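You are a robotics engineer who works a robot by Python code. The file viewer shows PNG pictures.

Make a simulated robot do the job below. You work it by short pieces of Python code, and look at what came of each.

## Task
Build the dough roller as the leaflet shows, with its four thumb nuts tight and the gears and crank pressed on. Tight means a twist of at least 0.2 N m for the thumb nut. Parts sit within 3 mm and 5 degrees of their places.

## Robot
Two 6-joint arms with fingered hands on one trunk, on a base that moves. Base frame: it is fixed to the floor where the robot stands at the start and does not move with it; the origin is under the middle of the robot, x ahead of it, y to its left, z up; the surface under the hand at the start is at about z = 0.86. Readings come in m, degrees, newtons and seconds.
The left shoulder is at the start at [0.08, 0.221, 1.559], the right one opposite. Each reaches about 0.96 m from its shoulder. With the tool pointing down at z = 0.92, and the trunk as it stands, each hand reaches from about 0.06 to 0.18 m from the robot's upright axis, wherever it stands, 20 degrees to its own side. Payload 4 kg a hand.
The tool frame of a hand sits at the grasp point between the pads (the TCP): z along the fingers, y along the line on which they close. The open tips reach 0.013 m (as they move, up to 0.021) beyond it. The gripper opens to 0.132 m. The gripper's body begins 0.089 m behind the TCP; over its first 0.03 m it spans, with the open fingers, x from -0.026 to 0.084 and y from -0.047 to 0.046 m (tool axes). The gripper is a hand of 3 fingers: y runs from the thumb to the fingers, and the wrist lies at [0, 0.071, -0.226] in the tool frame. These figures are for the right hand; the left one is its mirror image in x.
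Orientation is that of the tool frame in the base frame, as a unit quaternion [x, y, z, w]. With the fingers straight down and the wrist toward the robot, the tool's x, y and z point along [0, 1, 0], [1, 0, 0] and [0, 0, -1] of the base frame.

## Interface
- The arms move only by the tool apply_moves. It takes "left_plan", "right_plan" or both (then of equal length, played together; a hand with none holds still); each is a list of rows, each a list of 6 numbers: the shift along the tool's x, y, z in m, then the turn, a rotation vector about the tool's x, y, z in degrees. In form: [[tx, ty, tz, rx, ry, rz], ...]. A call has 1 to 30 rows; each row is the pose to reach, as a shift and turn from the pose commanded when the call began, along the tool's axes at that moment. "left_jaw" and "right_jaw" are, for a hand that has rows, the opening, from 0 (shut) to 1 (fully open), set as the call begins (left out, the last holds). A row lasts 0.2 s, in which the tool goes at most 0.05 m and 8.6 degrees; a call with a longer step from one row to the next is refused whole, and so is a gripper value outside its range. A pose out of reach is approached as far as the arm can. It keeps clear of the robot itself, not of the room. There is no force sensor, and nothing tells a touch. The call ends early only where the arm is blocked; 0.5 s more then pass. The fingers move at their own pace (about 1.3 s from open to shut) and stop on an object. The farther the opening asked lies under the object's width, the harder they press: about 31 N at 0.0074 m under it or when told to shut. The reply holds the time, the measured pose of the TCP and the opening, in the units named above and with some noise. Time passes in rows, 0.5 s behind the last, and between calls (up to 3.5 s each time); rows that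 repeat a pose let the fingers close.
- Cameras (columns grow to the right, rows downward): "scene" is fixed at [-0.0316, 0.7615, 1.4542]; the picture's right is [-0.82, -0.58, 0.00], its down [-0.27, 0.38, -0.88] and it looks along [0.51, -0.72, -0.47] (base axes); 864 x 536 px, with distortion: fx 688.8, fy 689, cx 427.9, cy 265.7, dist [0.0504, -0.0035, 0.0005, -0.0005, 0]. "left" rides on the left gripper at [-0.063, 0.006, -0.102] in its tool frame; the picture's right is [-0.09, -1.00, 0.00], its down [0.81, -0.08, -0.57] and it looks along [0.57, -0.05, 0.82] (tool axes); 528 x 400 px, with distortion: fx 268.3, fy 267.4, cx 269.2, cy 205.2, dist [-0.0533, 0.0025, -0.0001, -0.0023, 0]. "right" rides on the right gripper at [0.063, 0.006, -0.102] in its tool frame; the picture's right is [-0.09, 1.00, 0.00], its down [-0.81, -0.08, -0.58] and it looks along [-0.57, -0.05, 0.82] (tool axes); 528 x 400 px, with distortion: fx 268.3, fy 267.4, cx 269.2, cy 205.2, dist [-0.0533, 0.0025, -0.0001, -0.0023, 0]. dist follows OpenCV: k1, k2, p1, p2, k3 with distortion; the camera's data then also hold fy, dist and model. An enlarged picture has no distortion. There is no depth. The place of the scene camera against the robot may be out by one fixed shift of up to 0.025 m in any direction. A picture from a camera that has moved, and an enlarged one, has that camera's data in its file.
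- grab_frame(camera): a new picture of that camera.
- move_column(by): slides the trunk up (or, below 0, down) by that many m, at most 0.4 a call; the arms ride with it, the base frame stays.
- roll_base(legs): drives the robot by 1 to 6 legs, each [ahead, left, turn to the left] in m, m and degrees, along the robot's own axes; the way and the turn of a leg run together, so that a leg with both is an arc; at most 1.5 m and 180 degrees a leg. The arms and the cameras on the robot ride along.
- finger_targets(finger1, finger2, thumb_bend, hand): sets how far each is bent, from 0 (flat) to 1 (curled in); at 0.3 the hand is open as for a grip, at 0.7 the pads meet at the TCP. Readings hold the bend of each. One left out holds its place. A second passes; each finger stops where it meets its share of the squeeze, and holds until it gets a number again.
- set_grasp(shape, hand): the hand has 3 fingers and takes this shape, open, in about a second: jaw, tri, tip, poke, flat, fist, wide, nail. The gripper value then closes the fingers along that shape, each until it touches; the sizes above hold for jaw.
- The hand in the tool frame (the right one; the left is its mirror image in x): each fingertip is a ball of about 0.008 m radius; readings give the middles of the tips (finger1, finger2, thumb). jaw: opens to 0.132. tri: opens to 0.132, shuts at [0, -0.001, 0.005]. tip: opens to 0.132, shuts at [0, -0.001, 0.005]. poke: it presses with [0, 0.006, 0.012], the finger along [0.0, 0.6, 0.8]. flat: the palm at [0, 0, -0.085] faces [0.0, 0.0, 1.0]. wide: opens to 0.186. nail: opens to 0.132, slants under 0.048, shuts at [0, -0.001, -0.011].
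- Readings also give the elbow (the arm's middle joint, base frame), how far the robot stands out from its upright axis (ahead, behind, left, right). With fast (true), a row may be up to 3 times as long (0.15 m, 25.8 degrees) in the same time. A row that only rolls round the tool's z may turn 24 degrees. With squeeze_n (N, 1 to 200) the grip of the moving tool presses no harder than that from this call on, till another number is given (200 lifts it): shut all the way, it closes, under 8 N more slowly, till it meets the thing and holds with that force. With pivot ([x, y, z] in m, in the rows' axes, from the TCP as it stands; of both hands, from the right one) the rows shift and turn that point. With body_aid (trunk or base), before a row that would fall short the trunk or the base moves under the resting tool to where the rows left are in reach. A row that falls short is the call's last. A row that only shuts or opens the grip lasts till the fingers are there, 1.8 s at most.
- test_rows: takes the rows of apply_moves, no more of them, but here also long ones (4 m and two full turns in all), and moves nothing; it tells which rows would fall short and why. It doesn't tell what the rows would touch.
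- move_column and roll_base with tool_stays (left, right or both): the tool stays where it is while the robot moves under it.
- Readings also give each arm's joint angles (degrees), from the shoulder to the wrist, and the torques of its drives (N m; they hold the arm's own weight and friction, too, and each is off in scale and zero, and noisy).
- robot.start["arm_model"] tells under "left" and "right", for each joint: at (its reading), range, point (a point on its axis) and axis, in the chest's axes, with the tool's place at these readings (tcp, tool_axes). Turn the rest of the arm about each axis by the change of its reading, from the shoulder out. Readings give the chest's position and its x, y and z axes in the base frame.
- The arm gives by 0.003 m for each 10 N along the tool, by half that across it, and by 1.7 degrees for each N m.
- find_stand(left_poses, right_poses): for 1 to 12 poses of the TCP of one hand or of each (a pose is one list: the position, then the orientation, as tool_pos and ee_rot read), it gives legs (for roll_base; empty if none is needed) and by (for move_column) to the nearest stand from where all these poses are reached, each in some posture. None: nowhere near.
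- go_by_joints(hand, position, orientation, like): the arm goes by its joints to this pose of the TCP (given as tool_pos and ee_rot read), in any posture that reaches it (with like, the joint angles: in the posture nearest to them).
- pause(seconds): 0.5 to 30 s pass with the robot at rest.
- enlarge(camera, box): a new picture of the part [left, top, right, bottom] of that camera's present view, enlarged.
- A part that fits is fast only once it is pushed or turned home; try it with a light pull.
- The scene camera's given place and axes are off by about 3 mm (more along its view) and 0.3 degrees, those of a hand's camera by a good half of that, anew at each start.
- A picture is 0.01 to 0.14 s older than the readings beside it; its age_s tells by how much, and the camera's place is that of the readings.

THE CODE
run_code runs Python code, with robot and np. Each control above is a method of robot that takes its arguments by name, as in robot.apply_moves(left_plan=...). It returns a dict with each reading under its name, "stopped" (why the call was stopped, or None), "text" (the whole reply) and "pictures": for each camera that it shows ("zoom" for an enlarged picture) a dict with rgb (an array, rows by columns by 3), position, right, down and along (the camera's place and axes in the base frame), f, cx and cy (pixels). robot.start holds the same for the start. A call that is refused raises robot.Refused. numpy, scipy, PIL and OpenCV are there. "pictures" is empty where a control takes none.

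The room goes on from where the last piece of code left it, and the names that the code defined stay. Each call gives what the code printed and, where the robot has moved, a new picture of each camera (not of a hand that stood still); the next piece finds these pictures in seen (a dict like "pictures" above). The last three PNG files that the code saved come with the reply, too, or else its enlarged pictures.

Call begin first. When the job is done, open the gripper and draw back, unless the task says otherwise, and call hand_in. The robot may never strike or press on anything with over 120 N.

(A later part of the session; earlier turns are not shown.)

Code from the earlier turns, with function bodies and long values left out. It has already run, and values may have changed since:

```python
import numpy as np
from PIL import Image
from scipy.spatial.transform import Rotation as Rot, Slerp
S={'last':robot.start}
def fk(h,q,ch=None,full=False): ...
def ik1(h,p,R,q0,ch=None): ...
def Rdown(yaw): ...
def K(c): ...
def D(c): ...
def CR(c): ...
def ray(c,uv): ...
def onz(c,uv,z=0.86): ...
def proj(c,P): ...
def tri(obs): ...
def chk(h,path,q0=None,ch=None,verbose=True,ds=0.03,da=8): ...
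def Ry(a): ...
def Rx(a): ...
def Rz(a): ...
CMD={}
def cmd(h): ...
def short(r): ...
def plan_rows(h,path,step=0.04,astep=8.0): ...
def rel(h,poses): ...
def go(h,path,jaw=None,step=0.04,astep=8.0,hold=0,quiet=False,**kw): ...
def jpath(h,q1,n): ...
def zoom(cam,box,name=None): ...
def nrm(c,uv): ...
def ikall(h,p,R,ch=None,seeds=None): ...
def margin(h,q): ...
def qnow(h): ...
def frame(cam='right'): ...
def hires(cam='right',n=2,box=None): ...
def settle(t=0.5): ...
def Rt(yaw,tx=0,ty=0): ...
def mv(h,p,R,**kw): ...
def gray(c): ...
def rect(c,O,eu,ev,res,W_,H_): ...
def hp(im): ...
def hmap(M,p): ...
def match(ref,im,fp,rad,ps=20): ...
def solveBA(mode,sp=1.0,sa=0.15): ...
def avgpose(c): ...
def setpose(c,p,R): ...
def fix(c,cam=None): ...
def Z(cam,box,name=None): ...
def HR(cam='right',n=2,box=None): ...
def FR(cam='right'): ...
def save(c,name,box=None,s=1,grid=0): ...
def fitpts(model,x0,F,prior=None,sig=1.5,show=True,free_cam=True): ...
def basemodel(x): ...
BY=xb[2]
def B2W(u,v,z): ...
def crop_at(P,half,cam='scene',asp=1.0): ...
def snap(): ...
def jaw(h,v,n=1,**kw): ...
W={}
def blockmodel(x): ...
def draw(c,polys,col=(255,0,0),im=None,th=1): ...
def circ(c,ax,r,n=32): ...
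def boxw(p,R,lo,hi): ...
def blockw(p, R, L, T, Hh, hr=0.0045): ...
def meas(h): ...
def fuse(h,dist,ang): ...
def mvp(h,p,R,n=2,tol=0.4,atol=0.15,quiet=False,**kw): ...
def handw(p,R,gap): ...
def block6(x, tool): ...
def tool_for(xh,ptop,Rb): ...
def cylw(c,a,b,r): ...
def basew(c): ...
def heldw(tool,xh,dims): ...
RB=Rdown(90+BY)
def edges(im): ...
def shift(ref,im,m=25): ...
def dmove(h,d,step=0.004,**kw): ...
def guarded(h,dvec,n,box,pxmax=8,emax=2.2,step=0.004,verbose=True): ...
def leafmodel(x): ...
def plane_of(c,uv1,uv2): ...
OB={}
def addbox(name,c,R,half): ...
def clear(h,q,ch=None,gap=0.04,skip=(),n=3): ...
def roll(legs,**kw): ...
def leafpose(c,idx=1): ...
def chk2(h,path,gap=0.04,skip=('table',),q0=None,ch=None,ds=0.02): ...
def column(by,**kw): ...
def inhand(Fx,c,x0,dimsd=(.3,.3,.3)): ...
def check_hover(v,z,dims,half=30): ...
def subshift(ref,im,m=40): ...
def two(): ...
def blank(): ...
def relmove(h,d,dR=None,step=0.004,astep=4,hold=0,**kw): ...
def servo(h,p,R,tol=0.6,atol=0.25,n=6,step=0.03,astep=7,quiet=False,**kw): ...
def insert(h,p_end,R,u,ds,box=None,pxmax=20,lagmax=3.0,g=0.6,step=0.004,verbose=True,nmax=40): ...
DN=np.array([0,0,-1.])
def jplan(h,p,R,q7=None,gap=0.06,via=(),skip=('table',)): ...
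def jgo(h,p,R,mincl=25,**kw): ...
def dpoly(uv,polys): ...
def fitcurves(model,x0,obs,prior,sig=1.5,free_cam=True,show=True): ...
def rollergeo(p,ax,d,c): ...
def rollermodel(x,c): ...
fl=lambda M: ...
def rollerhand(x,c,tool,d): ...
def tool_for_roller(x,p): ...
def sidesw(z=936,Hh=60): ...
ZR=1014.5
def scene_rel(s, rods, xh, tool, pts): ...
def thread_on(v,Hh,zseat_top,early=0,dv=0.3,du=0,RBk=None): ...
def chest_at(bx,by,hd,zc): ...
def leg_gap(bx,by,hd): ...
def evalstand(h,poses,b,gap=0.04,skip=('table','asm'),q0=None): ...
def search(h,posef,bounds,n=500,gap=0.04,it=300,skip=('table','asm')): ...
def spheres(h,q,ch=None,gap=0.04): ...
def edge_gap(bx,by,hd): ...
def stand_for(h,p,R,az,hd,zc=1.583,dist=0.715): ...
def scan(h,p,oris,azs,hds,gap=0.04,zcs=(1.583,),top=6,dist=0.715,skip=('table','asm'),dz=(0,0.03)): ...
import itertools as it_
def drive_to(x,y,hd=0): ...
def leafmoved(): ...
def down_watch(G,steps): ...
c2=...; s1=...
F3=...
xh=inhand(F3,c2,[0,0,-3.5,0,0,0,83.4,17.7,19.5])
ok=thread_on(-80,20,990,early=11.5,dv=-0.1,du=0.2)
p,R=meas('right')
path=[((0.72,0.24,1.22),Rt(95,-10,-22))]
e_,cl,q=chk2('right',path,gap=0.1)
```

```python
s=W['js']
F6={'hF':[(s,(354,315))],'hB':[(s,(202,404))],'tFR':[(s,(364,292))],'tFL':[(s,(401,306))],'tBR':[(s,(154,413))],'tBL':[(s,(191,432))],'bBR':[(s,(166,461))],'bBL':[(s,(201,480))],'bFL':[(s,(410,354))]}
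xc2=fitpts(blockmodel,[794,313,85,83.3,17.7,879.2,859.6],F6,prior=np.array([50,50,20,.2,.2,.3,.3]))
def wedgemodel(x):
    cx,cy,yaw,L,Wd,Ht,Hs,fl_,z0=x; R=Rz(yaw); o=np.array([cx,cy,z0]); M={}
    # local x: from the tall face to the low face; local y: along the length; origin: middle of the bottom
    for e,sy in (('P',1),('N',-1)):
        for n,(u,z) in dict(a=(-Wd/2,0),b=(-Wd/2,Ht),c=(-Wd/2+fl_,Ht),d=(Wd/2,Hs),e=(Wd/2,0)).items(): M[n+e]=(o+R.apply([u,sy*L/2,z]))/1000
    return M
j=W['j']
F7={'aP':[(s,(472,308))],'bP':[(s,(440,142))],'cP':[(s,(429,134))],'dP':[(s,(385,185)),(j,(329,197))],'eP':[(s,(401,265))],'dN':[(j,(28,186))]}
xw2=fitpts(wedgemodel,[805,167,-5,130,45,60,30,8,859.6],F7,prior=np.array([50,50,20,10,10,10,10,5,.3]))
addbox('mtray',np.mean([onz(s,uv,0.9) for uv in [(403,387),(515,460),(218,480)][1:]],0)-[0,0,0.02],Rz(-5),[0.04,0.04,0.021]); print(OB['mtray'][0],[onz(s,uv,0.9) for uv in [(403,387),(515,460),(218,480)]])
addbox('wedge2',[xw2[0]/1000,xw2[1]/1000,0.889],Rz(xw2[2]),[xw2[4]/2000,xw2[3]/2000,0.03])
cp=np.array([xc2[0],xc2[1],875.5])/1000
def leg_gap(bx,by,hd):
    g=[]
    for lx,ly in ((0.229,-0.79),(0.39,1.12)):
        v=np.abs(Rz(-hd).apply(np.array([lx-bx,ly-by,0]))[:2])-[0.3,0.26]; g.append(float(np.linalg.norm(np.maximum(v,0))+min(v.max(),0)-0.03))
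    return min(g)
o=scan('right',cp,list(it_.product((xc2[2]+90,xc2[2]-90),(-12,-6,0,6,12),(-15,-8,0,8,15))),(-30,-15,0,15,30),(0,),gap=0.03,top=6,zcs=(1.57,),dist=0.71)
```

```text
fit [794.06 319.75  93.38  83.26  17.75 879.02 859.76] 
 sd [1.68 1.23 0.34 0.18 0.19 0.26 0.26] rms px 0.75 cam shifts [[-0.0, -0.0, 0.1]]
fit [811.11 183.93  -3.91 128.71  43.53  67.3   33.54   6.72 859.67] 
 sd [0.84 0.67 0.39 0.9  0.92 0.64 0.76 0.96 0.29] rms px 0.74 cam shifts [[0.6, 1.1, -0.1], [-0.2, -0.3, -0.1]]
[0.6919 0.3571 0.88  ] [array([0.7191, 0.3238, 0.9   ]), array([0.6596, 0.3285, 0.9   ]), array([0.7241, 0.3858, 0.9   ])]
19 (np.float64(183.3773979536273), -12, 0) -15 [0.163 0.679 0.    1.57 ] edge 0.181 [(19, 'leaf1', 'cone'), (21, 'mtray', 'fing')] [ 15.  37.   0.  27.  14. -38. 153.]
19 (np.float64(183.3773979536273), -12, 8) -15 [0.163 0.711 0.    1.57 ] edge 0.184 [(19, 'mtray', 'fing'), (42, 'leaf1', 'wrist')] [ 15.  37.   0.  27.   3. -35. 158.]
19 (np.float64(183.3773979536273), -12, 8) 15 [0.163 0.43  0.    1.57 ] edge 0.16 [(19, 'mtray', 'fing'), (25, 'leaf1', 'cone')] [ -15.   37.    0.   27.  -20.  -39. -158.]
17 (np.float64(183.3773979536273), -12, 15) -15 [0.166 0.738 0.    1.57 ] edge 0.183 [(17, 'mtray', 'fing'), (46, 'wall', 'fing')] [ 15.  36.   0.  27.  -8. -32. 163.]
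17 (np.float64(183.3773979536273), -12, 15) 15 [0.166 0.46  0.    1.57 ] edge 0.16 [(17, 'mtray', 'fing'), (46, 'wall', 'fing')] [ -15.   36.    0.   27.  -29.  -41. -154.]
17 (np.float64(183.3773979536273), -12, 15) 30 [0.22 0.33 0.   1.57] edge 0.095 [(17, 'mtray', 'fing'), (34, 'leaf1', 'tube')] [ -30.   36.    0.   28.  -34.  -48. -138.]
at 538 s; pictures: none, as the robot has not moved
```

```python
cy_=float(xc2[2]+90); cp2=cp+Rz(xc2[2]).apply([0.008,0,0])
o=scan('right',cp2,list(it_.product((cy_,),(-6,-3,0),(8,12,15))),(-15,10,15,20,30),(0,),gap=0.03,top=5,zcs=(1.57,),dist=0.71)
print('wedge across')
wp=np.array([xw2[0],xw2[1],895])/1000; wy=float(xw2[2])
o=scan('right',wp,list(it_.product((wy+180,wy),(-25,-20,-15,-10),(-15,0,15,25))),(-40,-25,-15,15,25,40),(0,20,-20),gap=0.06,top=5,zcs=(1.583,),dist=0.715,skip=('table','asm','wedge2'))
print('wedge ends')
o=scan('right',wp+[-0.006,0,0.012],list(it_.product((wy+90,wy-90),(-8,0,8),(-5,0,5))),(-40,-25,-15,0,15,25,40),(0,20,-20),gap=0.15,top=5,zcs=(1.583,),dist=0.715,skip=('table','asm','wedge2'))
```

```text
13 (183.3773979536273, -6, 8) -15 [0.141 0.716 0.    1.57 ] edge 0.206 [(13, 'mtray', 'fing'), (35, 'leaf1', 'wrist')] [ 15.  36.   0.  27.   8. -29. 154.]
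13 (183.3773979536273, -6, 8) 10 [0.131 0.483 0.    1.57 ] edge 0.197 [(13, 'mtray', 'fing'), (36, 'leaf1', 'cone')] [ -10.   36.    0.   27.  -20.  -32. -162.]
13 (183.3773979536273, -6, 8) 15 [0.141 0.437 0.    1.57 ] edge 0.183 [(13, 'mtray', 'fing'), (32, 'leaf1', 'cone')] [ -15.   36.    0.   27.  -24.  -33. -154.]
13 (183.3773979536273, -6, 8) 20 [0.155 0.392 0.    1.57 ] edge 0.165 [(13, 'mtray', 'fing'), (27, 'leaf1', 'cone')] [ -20.   36.    0.   27.  -28.  -35. -147.]
13 (183.3773979536273, -6, 8) 30 [0.195 0.307 0.    1.57 ] edge 0.118 [(13, 'mtray', 'fing'), (18, 'leaf1', 'cone')] [ -30.   36.    0.   28.  -33.  -40. -135.]
wedge across
25 (-3.9069611131235713, -15, 0) -40 [0.312 0.761 0.    1.583] edge 0.04 [(25, 'stand1', 'fing'), (28, 'wall', 'wrist')] [ 40.  41.   0.  21. -15. -83. -31.]
25 (-3.9069611131235713, -15, 0) -25 [0.234 0.638 0.    1.583] edge 0.107 [(25, 'stand1', 'fing'), (29, 'wall', 'fing')] [ 25.  41.   0.  20.  -9. -85. -18.]
25 (-3.9069611131235713, -15, 0) -15 [0.201 0.547 0.    1.583] edge 0.133 [(25, 'stand1', 'fing'), (29, 'wall', 'fing')] [ 15.  42.   0.  20.  -5. -86. -10.]
25 (-3.9069611131235713, -15, 0) 15 [0.201 0.259 0.    1.583] edge 0.109 [(25, 'stand1', 'fing'), (29, 'wall', 'fing')] [-15.  41.   0.  20.   8. -85.  17.]
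25 (-3.9069611131235713, -15, 0) 25 [0.234 0.167 0.    1.583] edge 0.068 [(25, 'stand1', 'fing'), (28, 'wall', 'wrist')] [-25.  41.   0.  20.  12. -84.  25.]
wedge ends
36 (86.09303888687643, -8, 0) 40 [ 0.223  0.039 20.     1.583] edge 0.031 [(36, 'wall', 'box'), (40, 'leaf1', 'cone')] [-20.  42.   0.  21. -23. -87. -40.]
34 (86.09303888687643, -8, 0) 25 [0.214 0.204 0.    1.583] edge 0.091 [(34, 'leaf1', 'cone'), (36, 'wall', 'box')] [-25.  42.   0.  20. -28. -81. -52.]
32 (86.09303888687643, -8, 0) -25 [0.214 0.681 0.    1.583] edge 0.131 [(32, 'leaf1', 'cone'), (36, 'wall', 'box')] [ 25.  43.   0.  20. -37. -56. -92.]
32 (86.09303888687643, -8, 0) 15 [0.18  0.296 0.    1.583] edge 0.132 [(32, 'leaf1', 'cone'), (36, 'wall', 'box')] [-15.  43.   0.  20. -31. -76. -60.]
30 (86.09303888687643, -8, 0) -15 [0.18  0.588 0.    1.583] edge 0.156 [(30, 'leaf1', 'cone'), (36, 'wall', 'box')] [ 15.  43.   0.  20. -37. -61. -83.]
at 538 s; pictures: none, as the robot has not moved
```

```python
drive_to(0.145,0.435)
G=(cp2+[0,0,0.0002],Rt(cy_,-4,8))
path=[((0.72,0.33,1.2),Rt(160,-10,-5)),((0.775,0.37,1.08),G[1]),((0.79,0.35,0.98),G[1]),(G[0]+[0,0,0.045],G[1])]
e_,cl,q=chk2('right',path+[G],gap=0.03,ds=0.015)
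if e_<0.5 and cl>8:
    CMD['right']=meas('right'); go('right',path,jaw=0.24,step=0.02); servo('right',*path[-1],n=2)
    c=Z('right',[170,20,370,240]); W['k']=c; Image.fromarray(draw(c,blockw(np.array([xc2[0],xc2[1],879])/1000,Rz(xc2[2]),0.0835,0.0177,0.0195))).save('a.png')
```

```text
edge 0.179 leg 0.395
None [] [0.1399, 0.4308, 0.7] [0.583, 0.29, 0.465, 0.356] [0.1434, 0.4341, 1.5718]
   [0.72 0.33 1.2 ] q [ -12.   24.    0.  105.  -12. -101. -151.] err 0.0 margin 8 clear (68, 'leaf1', 'tip')
   [0.775 0.37  1.08 ] q [ -20.   25.    0.   81.  -17.  -74. -166.] err 0.0 margin 6 clear (57, 'leaf1', 'tip')
   [0.79 0.35 0.98] q [ -17.   26.    0.   63.  -18.  -56. -163.] err 0.0 margin 7 clear (56, 'wall', 'fing')
   [0.794 0.328 0.921] q [ -15.   28.    0.   50.  -19.  -45. -161.] err 0.0 margin 10 clear (31, 'mtray', 'fing')
   [0.794 0.328 0.876] q [ -15.   34.    0.   31.  -25.  -33. -153.] err 0.0 margin 13 clear (11, 'mtray', 'fing')
right at [0.7949 0.331  0.9199] err mm [ 1.3  3.3 -0.8] deg [-0.1 -0.3 -0.3] gap 0.0312 q [-14.9, 27.0, 0.0, 51.5, -19.6, -45.3, -160.4]
right at [0.7932 0.3267 0.9213] off [-0.4 -1.   0.6] 0.46 n 2 gap 0.0312 q [-14.3, 26.6, 0.0, 52.4, -18.2, -46.1, -162.4]
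at 547 s; pictures: scene, right, left, a.png
```

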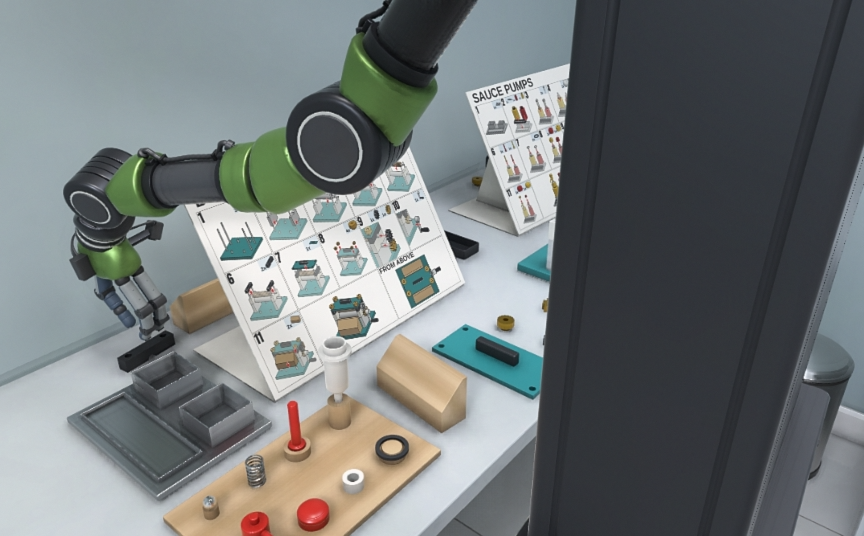

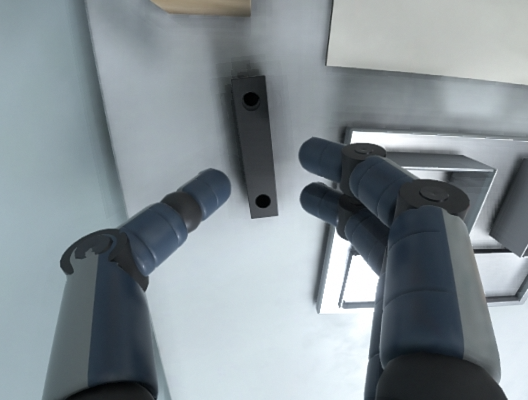

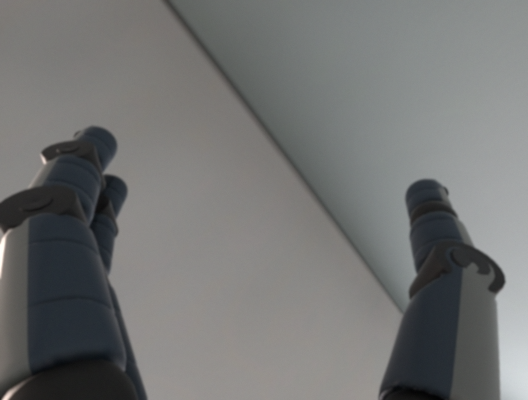

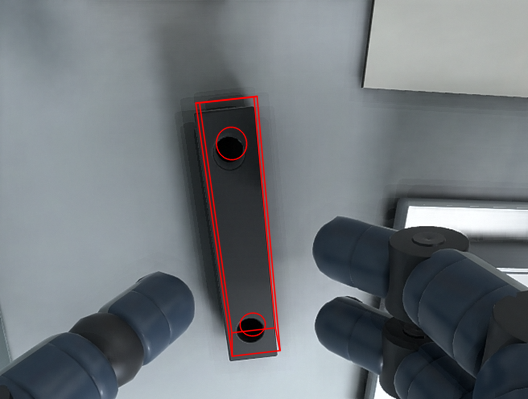

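```python
h1,h2=onz(W['k'],(229,153),0.879),onz(W['k'],(250,329),0.879); cc=(h1+h2)/2; cy2=np.degrees(np.arctan2(*(h2-h1)[[1,0]])); print(cc,cy2,np.linalg.norm(h1-h2))
G=(np.array([cc[0],cc[1],0.8757])+Rz(cy2).apply([0.001,0,0]),Rt(cy2+90,-4,8))
e_,cl,q=chk2('right',[G],gap=0.03,ds=0.01)
if e_<0.5 and cl>6:
    insert('right',*G,DN,0.006,verbose=False,lagmax=4,step=0.005); print((meas('right')[0]-G[0])*1000)
    print(jaw('right',0,squeeze_n=12)); settle()
    relmove('right',[0,0,0.03],step=0.005); print(S['last']['right_finger_gap'])
    path=[((0.79,0.35,0.98),G[1]),((0.775,0.37,1.08),G[1]),((0.70,0.33,1.19),Rt(160,-10,-5)),((0.62,0.25,1.19),Rt(130,0,-10))]
    e_,cl,q=chk2('right',path,gap=0.02)
    if e_<0.5: go('right',path,step=0.02)
blank()
```

```text
[0.7949 0.322  0.879 ] 93.33487024467904 0.059162788223997446
   [0.795 0.323 0.876] q [ -14.   33.    0.   33.  -24.  -33. -155.] err 0.0 margin 11 clear (12, 'mtray', 'fing')
[ 0.3344 -0.5614  0.4748]
0.0167
0.0164
   [0.79 0.35 0.98] q [ -17.   25.    0.   64.  -18.  -57. -163.] err 0.0 margin 9 clear (37, 'mtray', 'fing')
   [0.775 0.37  1.08 ] q [ -19.   24.    0.   82.  -17.  -74. -166.] err 0.0 margin 6 clear (58, 'leaf1', 'cam')
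   [0.7  0.33 1.19] q [ -13.   20.    0.  109.  -12. -101. -151.] err 0.0 margin 8 clear (54, 'leaf1', 'tip')
   [0.62 0.25 1.19] q [ -10.    3.    0.  132.  -31. -103. -131.] err 0.0 margin 12 clear (57, 'leaf1', 'tip')
right at [0.6179 0.2498 1.1903] err mm [-2.1 -0.2  0.3] deg [ 0.2  0.1 -0.1] gap 0.0165 q [-10.1, 2.6, 0.0, 132.6, -30.5, -103.5, -131.3]
at 562 s; pictures: scene, right, z.png
```

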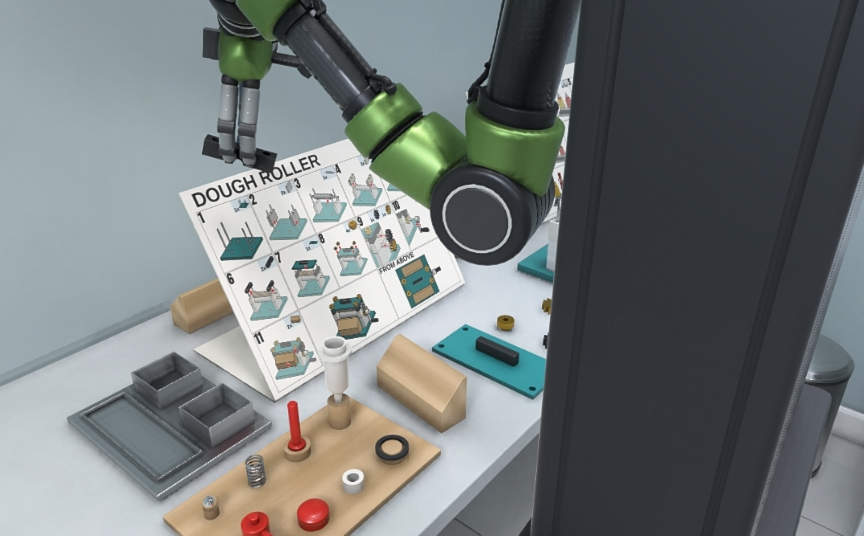

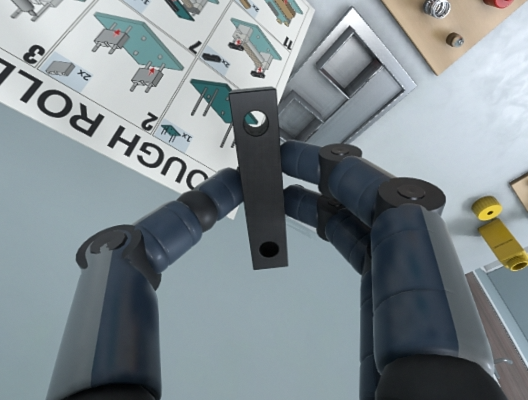

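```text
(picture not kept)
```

```python
drive_to(0.01,0.42); drive_to(0.01,0.16)
x0=[0,0,-3.5,3,-8,0]
Tsp=tool_for(x0,B2W(0,80,ZR+20+18),RB)
path=[((0.42,-0.2,1.10),Rt(100,0,0)),Tsp]
e_,cl,q=chk2('right',path+[(Tsp[0]-[0,0,0.045],Tsp[1])],gap=0.018,skip=('table','asm'))
if e_<0.5:
    CMD['right']=meas('right'); go('right',path,step=0.025); servo('right',*Tsp,n=3)
    c2=HR('right',2,(170,0,370,300)); s1=crop_at(B2W(0,80,1030),30); save(c2,'a.png',(100,100,350,700)); save(s1,'b.png')
```

```text
edge 0.312 leg 0.417
None [] [0.0104, 0.4222, 0.5] [0.583, 0.29, 0.466, 0.303] [0.0155, 0.4217, 1.572]
edge 0.29 leg 0.66
None [] [0.0079, 0.1574, 0.6] [0.579, 0.29, 0.467, 0.302] [0.0123, 0.1594, 1.5725]
   [ 0.42 -0.2   1.1 ] q [  13.   -5.    0.  123.  -37.  -99. -125.] err 0.0 margin 12 clear (186, 'leaf1', 'fing')
   [ 0.379 -0.235  1.049] q [  21.   -4.    0.  114.  -39. -103. -119.] err 0.0 margin 12 clear (159, 'plate', 'tip')
   [ 0.379 -0.235  1.004] q [  21.   -5.    0.  107.  -38.  -97. -114.] err 0.0 margin 14 clear (114, 'plate', 'tip')
right at [ 0.3799 -0.2334  1.0494] err mm [0.7 1.1 0.4] deg [-0.1 -0.1  0.2] gap 0.0155 q [20.6, -4.8, 0.0, 114.9, -38.6, -102.7, -119.4]
right at [ 0.3784 -0.2348  1.0489] off [-0.8 -0.3 -0.2] 0.12 n 3 gap 0.0155 q [21.0, -4.9, 0.0, 114.9, -38.6, -102.5, -119.6]
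at 572 s; pictures: scene, right, left, a.png, b.png
```

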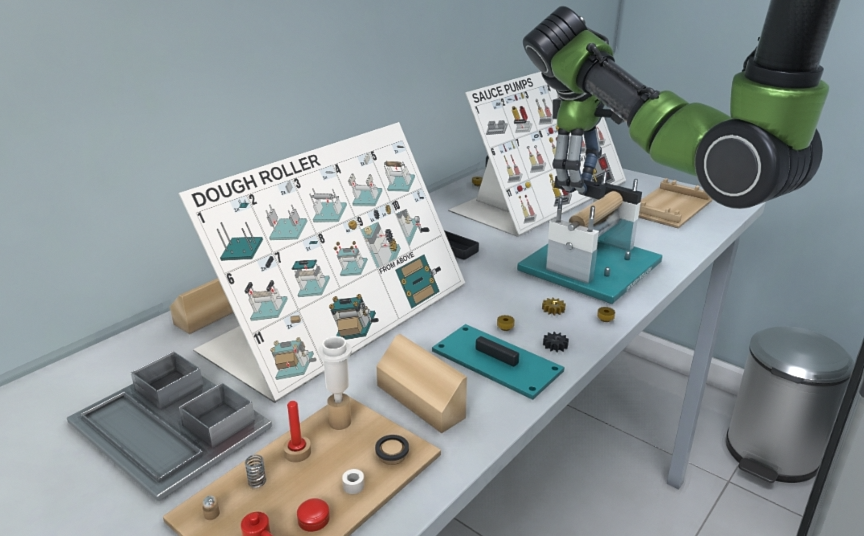

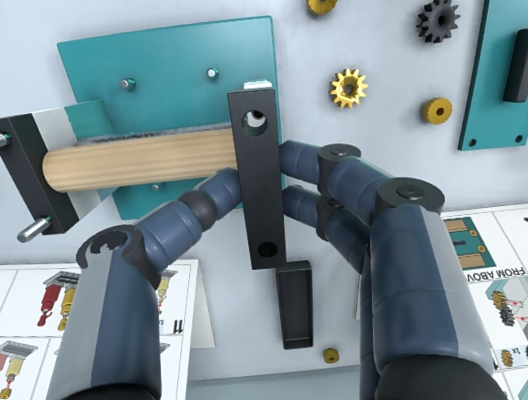

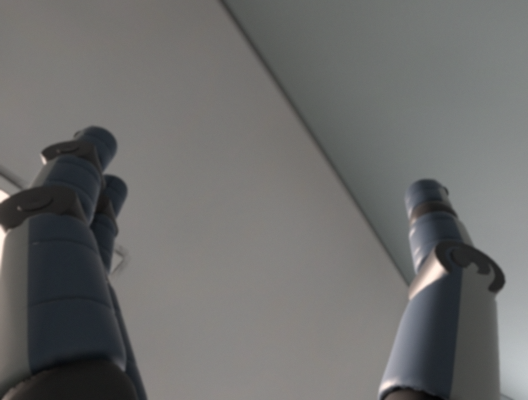

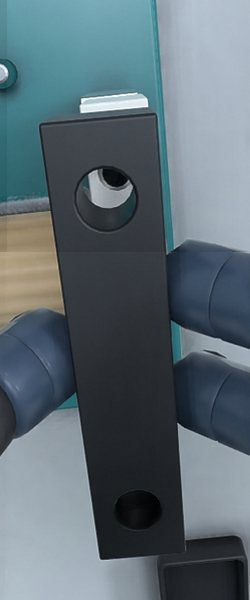

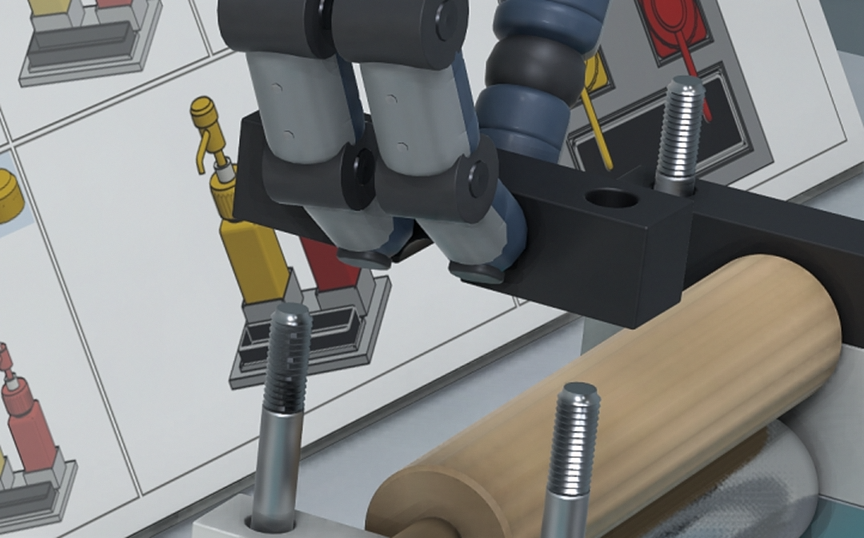

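```python
F3={'tFR':[(c2,(139,224)),(s1,(693,200))],'tFL':[(c2,(258,214)),(s1,(646,231))],'bFR':[(s1,(681,299))],'bFL':[(s1,(635,328))],
'tBR':[(c2,(199,659))],'tBL':[(c2,(285,653)),(s1,(242,118))],'hF':[(c2,(207,298)),(s1,(612,198))],'hB':[(c2,(238,609))],'bBL':[(s1,(233,218))]}
xh=fitpts(lambda x:block6(x,c2['tool']),[0,0,-3.5,3,-8,0,83.4,17.7,19.5],F3,prior=np.array([9,9,9,9,9,9,.2,.2,.2]))
xh2=fitpts(lambda x:block6(x,c2['tool']),xh,{k:[o for o in v if o[0] is c2] for k,v in F3.items()},prior=np.array([9,9,.5,.3,.2,9,.2,.2,.2]),free_cam=False); xh=xh2
scene_rel(s1,[((30,80),(291,308)),((-30,80),(581,388))],xh,c2['tool'],F3)
ok=thread_on(80,20,990,early=15,dv=0.3,du=0)
if ok:
    jaw('right',0.21); settle(); p,R=meas('right'); relmove('right',[0,0,1.07-p[2]],step=0.015)
save(crop_at(B2W(0,80,975),26),'a.png',(100,0,800,538))
```

```text
fit [ 0.77 -0.98 -2.82  3.83 -8.32  0.98 83.24 17.69 19.41] 
 sd [0.42 0.42 0.49 0.72 0.19 0.17 0.16 0.15 0.15] rms px 0.88 cam shifts [[-0.0, -0.1, 0.1], [0.1, 0.4, -0.2]]
fit [ 0.74 -0.87 -2.75  3.78 -8.32  0.95 83.22 17.74 19.41] 
 sd [0.18 0.11 0.31 0.3  0.19 0.16 0.18 0.16 0.2 ] rms px 0.63 cam shifts [[0.0, 0.0, 0.0]]
scene residual mm: rods [ 0.87 -0.62] part [ 0.65 -0.64]
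right at [ 0.3803 -0.2326  1.0431] off [ 0.2  0.8 -0.6] 0.18 n 3 gap 0.0155 q [21.1, -4.8, 0.0, 114.0, -37.6, -102.0, -119.9]
threaded True [ 0.1269  1.3045 -0.2782]
  guard stop
down False [-0.1738  0.5165  0.847 ] [0.68, 3.72, -1.49, 5.02, 0.03, -0.04, -0.21]
at 585 s; pictures: scene, right, a.png
```

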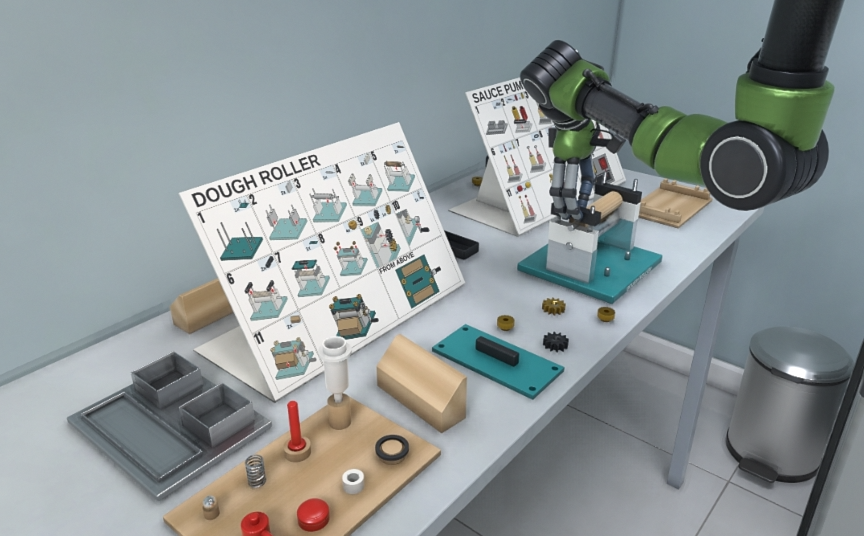

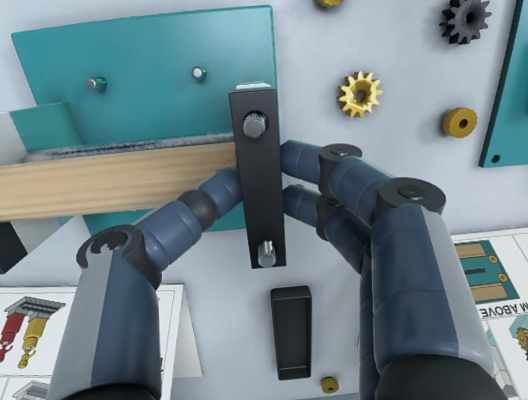

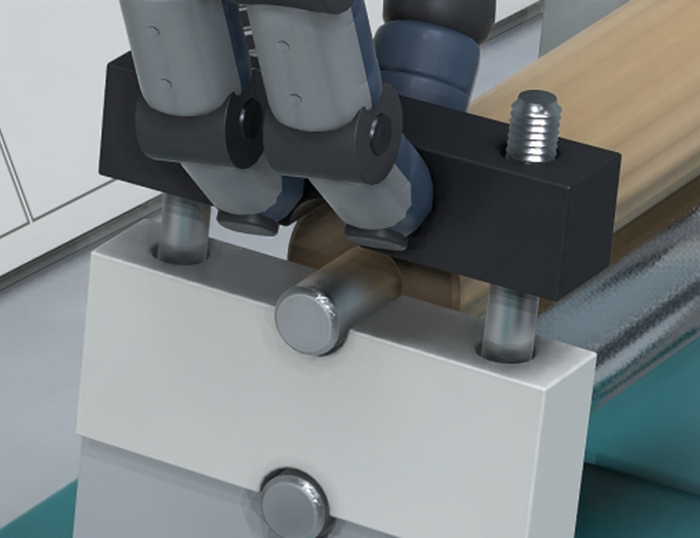

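```python
relmove('right',[0,0,0.0035]); print(S['last']['right_joint torques'])
jaw('right',0.21); settle(); p,R=meas('right'); relmove('right',[0,0,1.06-p[2]],step=0.015)
save(crop_at(B2W(0,60,970),30),'a.png',(100,0,800,538))
```

```text
[1.32, 5.38, -1.61, 7.32, -0.63, -0.16, -0.31]
at 590 s; pictures: scene, right, a.png
```

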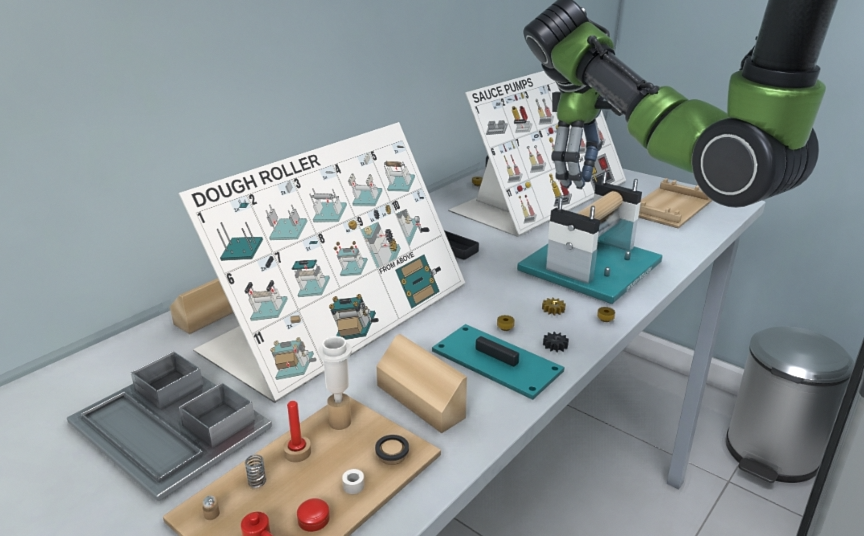

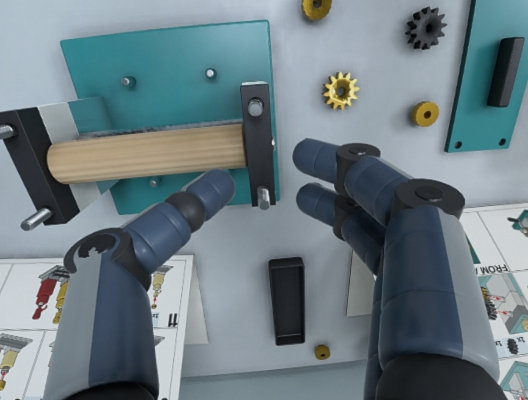

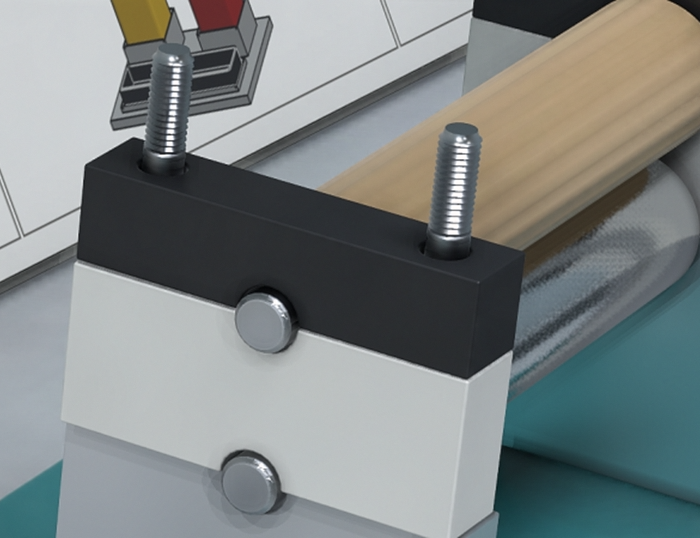

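```python
addbox('wedge1',[0.39,0.175,0.894],Rz(-5),[0.068,0.025,0.035])
addbox('pumpkit',[0.44,0.29,0.93],Rz(-5),[0.03,0.03,0.075])
jaw('right',0.5)
if jgo('right',(0.385,0.02,1.01),Rt(262,0,0),q7=110,via=[[20,8,0,122,-20,-85,-60],[-5,8,0,122,15,-85,60]]):
    servo('right',(0.385,0.02,1.01),Rt(262,0,0),n=1)
    W['l']=HR('right',2,(160,0,400,270)); W['ls']=crop_at([0.363,0.026,0.865],44)
    save(W['l'],'a.png'); save(W['ls'],'b.png')
```

```text
q1 [ -2. -15.   0. 117.  39. -93. 106.] margin 22 clear (39, 'asm', 'tip') range [ 0.39 -0.25  1.01] [0.69 0.02 1.31] 42
right at [0.3827 0.0202 1.0089] off [-2.3  0.2 -1.1] 0.27 n 1 gap 0.0649 q [-1.5, -15.6, 0.0, 117.7, 39.4, -92.7, 105.3]
at 601 s; pictures: scene, right, a.png, b.png
```

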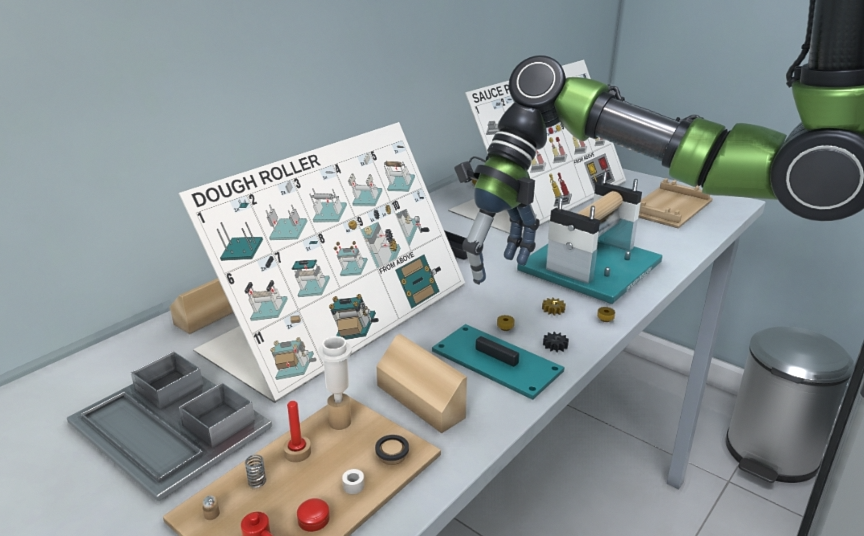

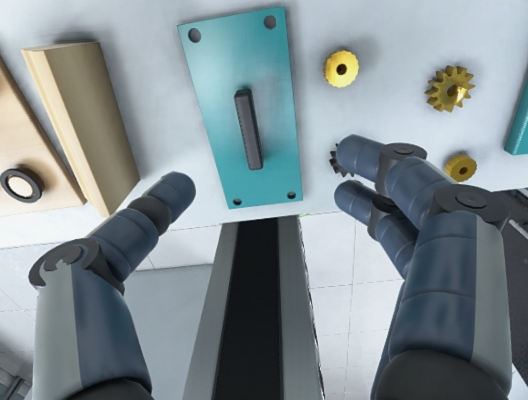

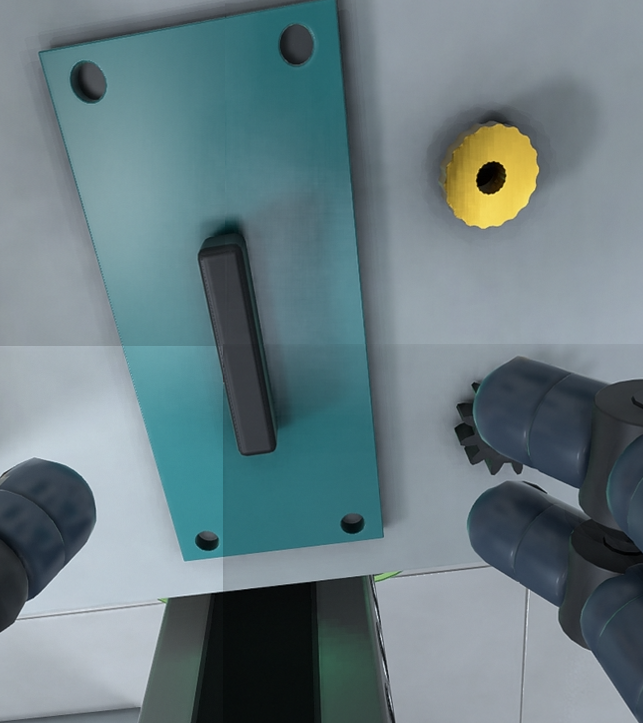

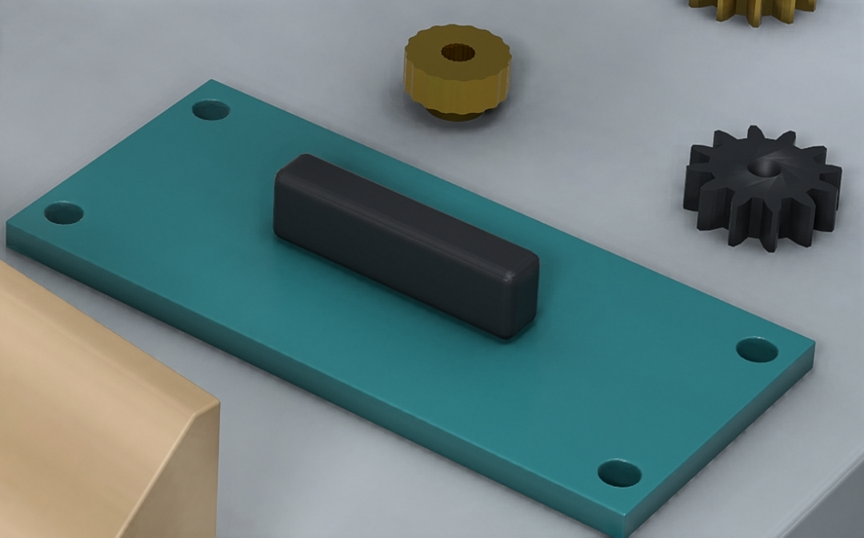

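```python
a,s=W['l'],W['ls']
def platemodel(x):
    cx,cy,yaw,zt,zh,hl=x; R=Rz(yaw); o=np.array([cx,cy,0]); M={}
    for a_,sa in (('P',1),('N',-1)):
        M['k'+a_]=(o+R.apply([sa*hl,0,zh]))/1000
        for b_,sb in (('P',1),('N',-1)): M[a_+b_]=(o+R.apply([sa*80,sb*30,zt]))/1000
    return M
Fp={'PP':[(a,(88,81)),(s,(64,213))],'PN':[(a,(296,44)),(s,(210,110))],'NP':[(a,(207,541)),(s,(619,473))],'NN':[(a,(352,523)),(s,(757,349))],'kP':[(a,(220,252)),(s,(293,163))],'kN':[(a,(258,453)),(s,(525,265))]}
xp=fitpts(platemodel,[363,26,-5,866,886,33],Fp)
nut1,e=tri([(a,(491,178)),(s,(458,52))]); print('nut1',nut1,e)
print('plate bottom',[proj(s,onz(s,(6,222),xp[3]/1000)-[0,0,d/1000])[0] for d in (5,6,7)])
G=(np.array([xp[0],xp[1],xp[3]+16.5])/1000,Rdown(xp[2]+270))
e_,cl,q=chk2('right',[(G[0]+[0,0,0.03],G[1]),G],gap=0.03)
if e_<0.5 and cl>5:
    servo('right',G[0]+[0,0,0.03],G[1],jaw=0.23,n=3)
    insert('right',*G,DN,0.006,verbose=False,lagmax=4,step=0.005); print((meas('right')[0]-G[0])*1000)
    print(jaw('right',0,squeeze_n=22)); settle()
    relmove('right',[0,0,0.02],step=0.005)
    T1=(B2W(0,0,ZR+6+16.5+20),Rdown(180+BY))
    path=[((0.37,0.02,1.065),Rdown(255)),((0.37,-0.2,1.075),Rdown(200)),T1]
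    e_,cl,q=chk2('right',path,gap=0.018)
    if e_<0.5:
        go('right',path,step=0.022,astep=6); servo('right',*T1,n=3)
        c2=HR('right',2,(140,0,400,330)); s1=crop_at(B2W(0,0,1030),44); save(c2,'a.png'); save(s1,'b.png')
```

```text
fit [366.99  38.76  -4.66 866.35 885.61  33.34] 
 sd [0.45 0.47 0.12 0.68 0.71 0.22] rms px 0.79 cam shifts [[-0.1, -0.3, 0.1], [0.6, 1.3, -0.5]]
nut1 [ 0.3994 -0.046   0.8757] [1.3, 1.3]
plate bottom [array([  5.9741, 238.8688]), array([  5.9689, 242.2334]), array([  5.9638, 245.595 ])]
   [0.367 0.039 0.913] q [ -5. -16.   0. 102.  40. -80.  96.] err 0.0 margin 25 clear (58, 'wedge1', 'fing')
   [0.367 0.039 0.883] q [ -5. -15.   0.  96.  41. -76.  92.] err 0.0 margin 37 clear (54, 'wedge1', 'fing')
right at [0.3667 0.0396 0.9135] off [-0.3  0.9  0.6] 0.17 n 3 gap 0.031 q [-5.7, -16.6, 0.0, 102.5, 40.0, -79.6, 95.8]
[-0.5095 -0.7281 -1.3752]
0.0103
   [0.37  0.02  1.065] q [ -2. -17.   0. 128.  38. -95. 117.] err 0.0 margin 19 clear (66, 'wedge1', 'fing')
   [ 0.37  -0.2    1.075] q [ 38. -15.   0. 128.  33. -89. 129.] err 0.0 margin 16 clear (48, 'asm', 'tip')
   [ 0.373 -0.314  1.057] q [ 50.  -7.   0. 118.  27. -81. 138.] err 0.0 margin 20 clear (30, 'asm', 'tip')
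right at [ 0.374  -0.3171  1.0578] err mm [ 0.9 -2.6  0.8] deg [-0.2  0.2 -0.3] gap 0.012 q [50.9, -7.1, 0.0, 118.4, 27.4, -81.5, 138.0]
right at [ 0.3724 -0.3135  1.0563] off [-0.8  0.9 -0.7] 0.43 n 3 gap 0.012 q [51.2, -7.6, 0.0, 118.5, 28.1, -81.5, 137.3]
at 620 s; pictures: scene, right, a.png, b.png
```

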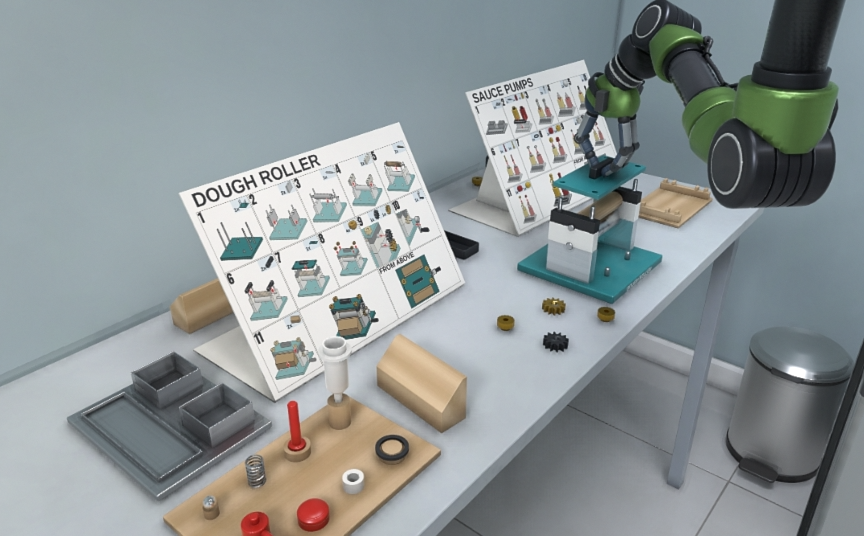

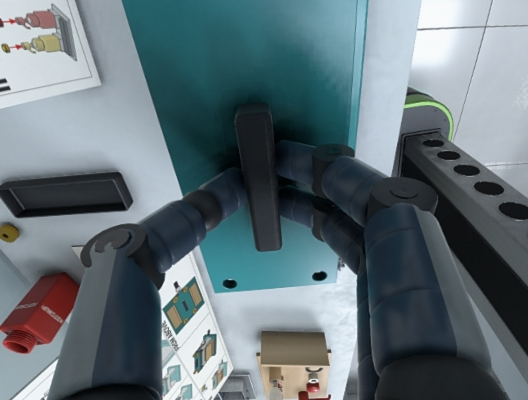

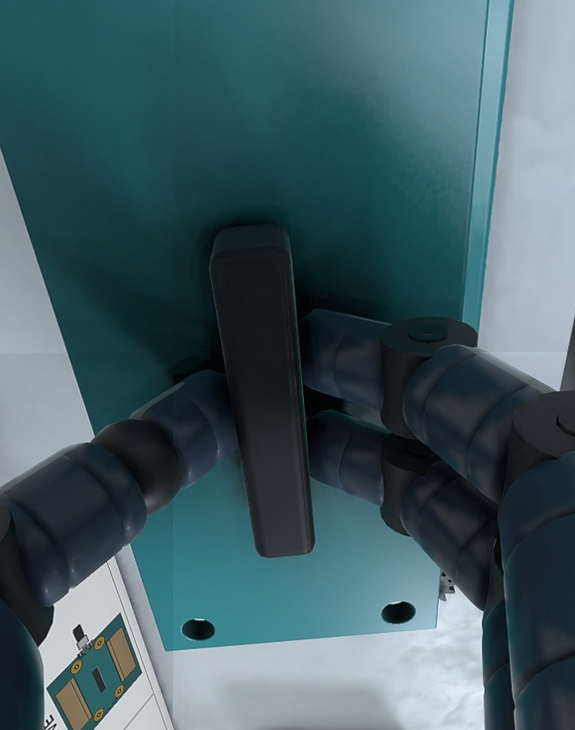

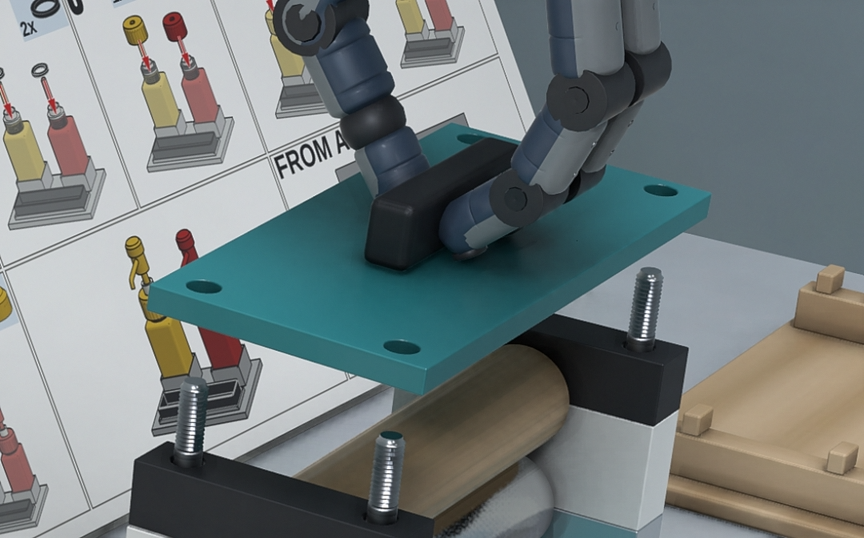

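```python
def plate6(x,c,tool):
    p,R=tool; Rb=R*Rot.from_rotvec(x[3:6],degrees=True); pb=p+R.apply(x[:3]/1000); L,Wd,T=x[6:9]; M={}; f=lambda *v:pb+Rb.apply(np.array(v)/1000)
    for a_,sa in (('P',1),('N',-1)):
        M['e'+a_]=[np.array([f(-L/2,sa*Wd/2,0),f(L/2,sa*Wd/2,0)])]
        for b_,sb in (('P',1),('N',-1)):
            M['h'+a_+b_]=[f(sa*80,sb*30,0)[None]]; M['c'+a_+b_]=[f(sa*L/2,sb*Wd/2,0)[None]]; M['b'+a_+b_]=[f(sa*L/2,sb*Wd/2,T)[None]]
    for k,(u,v) in dict(BL=(30,80),FL=(-30,80),FR=(-30,-80),BR=(30,-80)).items(): M['r'+k]=[B2W(u,v,ZR)[None]]
    return M
obs=[(c2,'hNN',(198,629)),(c2,'hNP',(399,612)),(c2,'cNN',(166,650)),(c2,'cNP',(436,628)),(c2,'eN',(0,148),(90,424)),(c2,'eP',(487,0),(462,318)),
(s1,'hNN',(204,286)),(s1,'hNP',(402,346)),(s1,'hPP',(660,190)),(s1,'hPN',(476,138)),(s1,'cNN',(150,285)),(s1,'cNP',(427,368)),(s1,'cPP',(711,193)),(s1,'bNP',(424,395)),(s1,'rBL',(195,382)),(s1,'rFL',(390,436)),(s1,'rFR',(651,271))]
xh=fitcurves(lambda x,c:plate6(x,c,c2['tool']),[0,0,15,0,0,0,178,84,8],obs,[5,5,5,9,9,9,1,1,1],sig=1.0)
RP=Rdown(180+BY)
T1=tool_for(xh,B2W(0,0,ZR+8+5),RP)
servo('right',T1[0]+[0,0,0.009],T1[1],n=3); insert('right',*T1,DN,0.003,verbose=False,lagmax=5)
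s1=crop_at(B2W(0,0,1020),44); print((meas('right')[0]-T1[0])*1000)
M=plate6(xh,s1,meas('right')); Image.fromarray(draw(s1,[circ(M[k][0][0],[0,0,1],0.0048) for k in M if k[0]=='h'])).save('b.png')
```

```text
fit [  1.38  -1.15  15.54   1.87  -0.25  -0.05 177.31  83.26   7.62] 
 sd [0.46 0.25 0.24 0.15 0.08 0.05 0.48 0.21 0.32] rms px 0.78 max 2.7 [[-0.3, -0.1, -0.1], [0.3, 0.7, -0.1]]
right at [ 0.3728 -0.3123  1.0522] off [0.2 0.6 0.2] 0.71 n 3 gap 0.012 q [49.6, -6.6, 0.0, 117.5, 25.5, -82.7, 138.8]
[ 1.1976  0.4833 -1.4129]
at 624 s; pictures: scene, right, b.png
```

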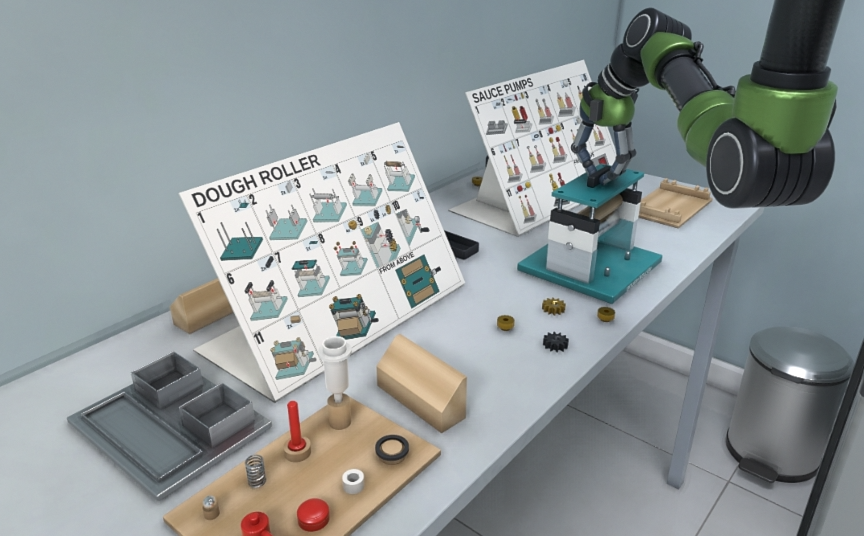

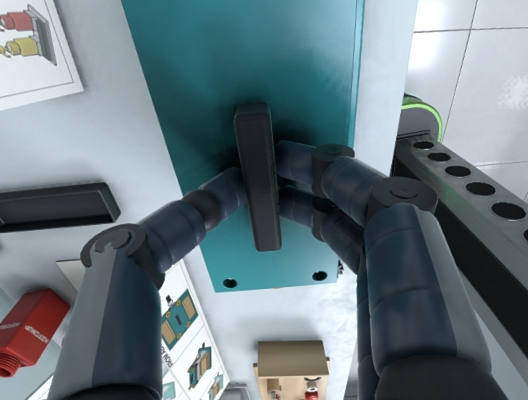

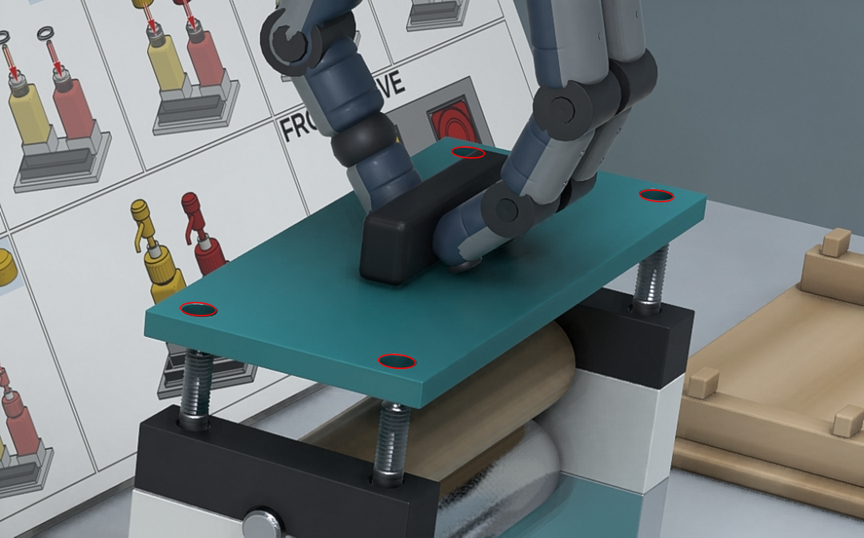

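```python
T2=tool_for(xh,B2W(-0.3,0,998.5),RP)
ok=insert('right',*T2,DN,0.002,[235,90,300,140],pxmax=20,lagmax=3.5,verbose=False)
print(ok,(meas('right')[0]-T2[0])*1000,S['last']['right_joint torques'])
save(crop_at(B2W(0,0,1000),44),'b.png')
```

```text
True [1.0824 0.0112 0.4118] [-0.53, 5.91, -1.6, 7.99, 0.98, 0.17, 0.06]
at 633 s; pictures: scene, right, b.png
```

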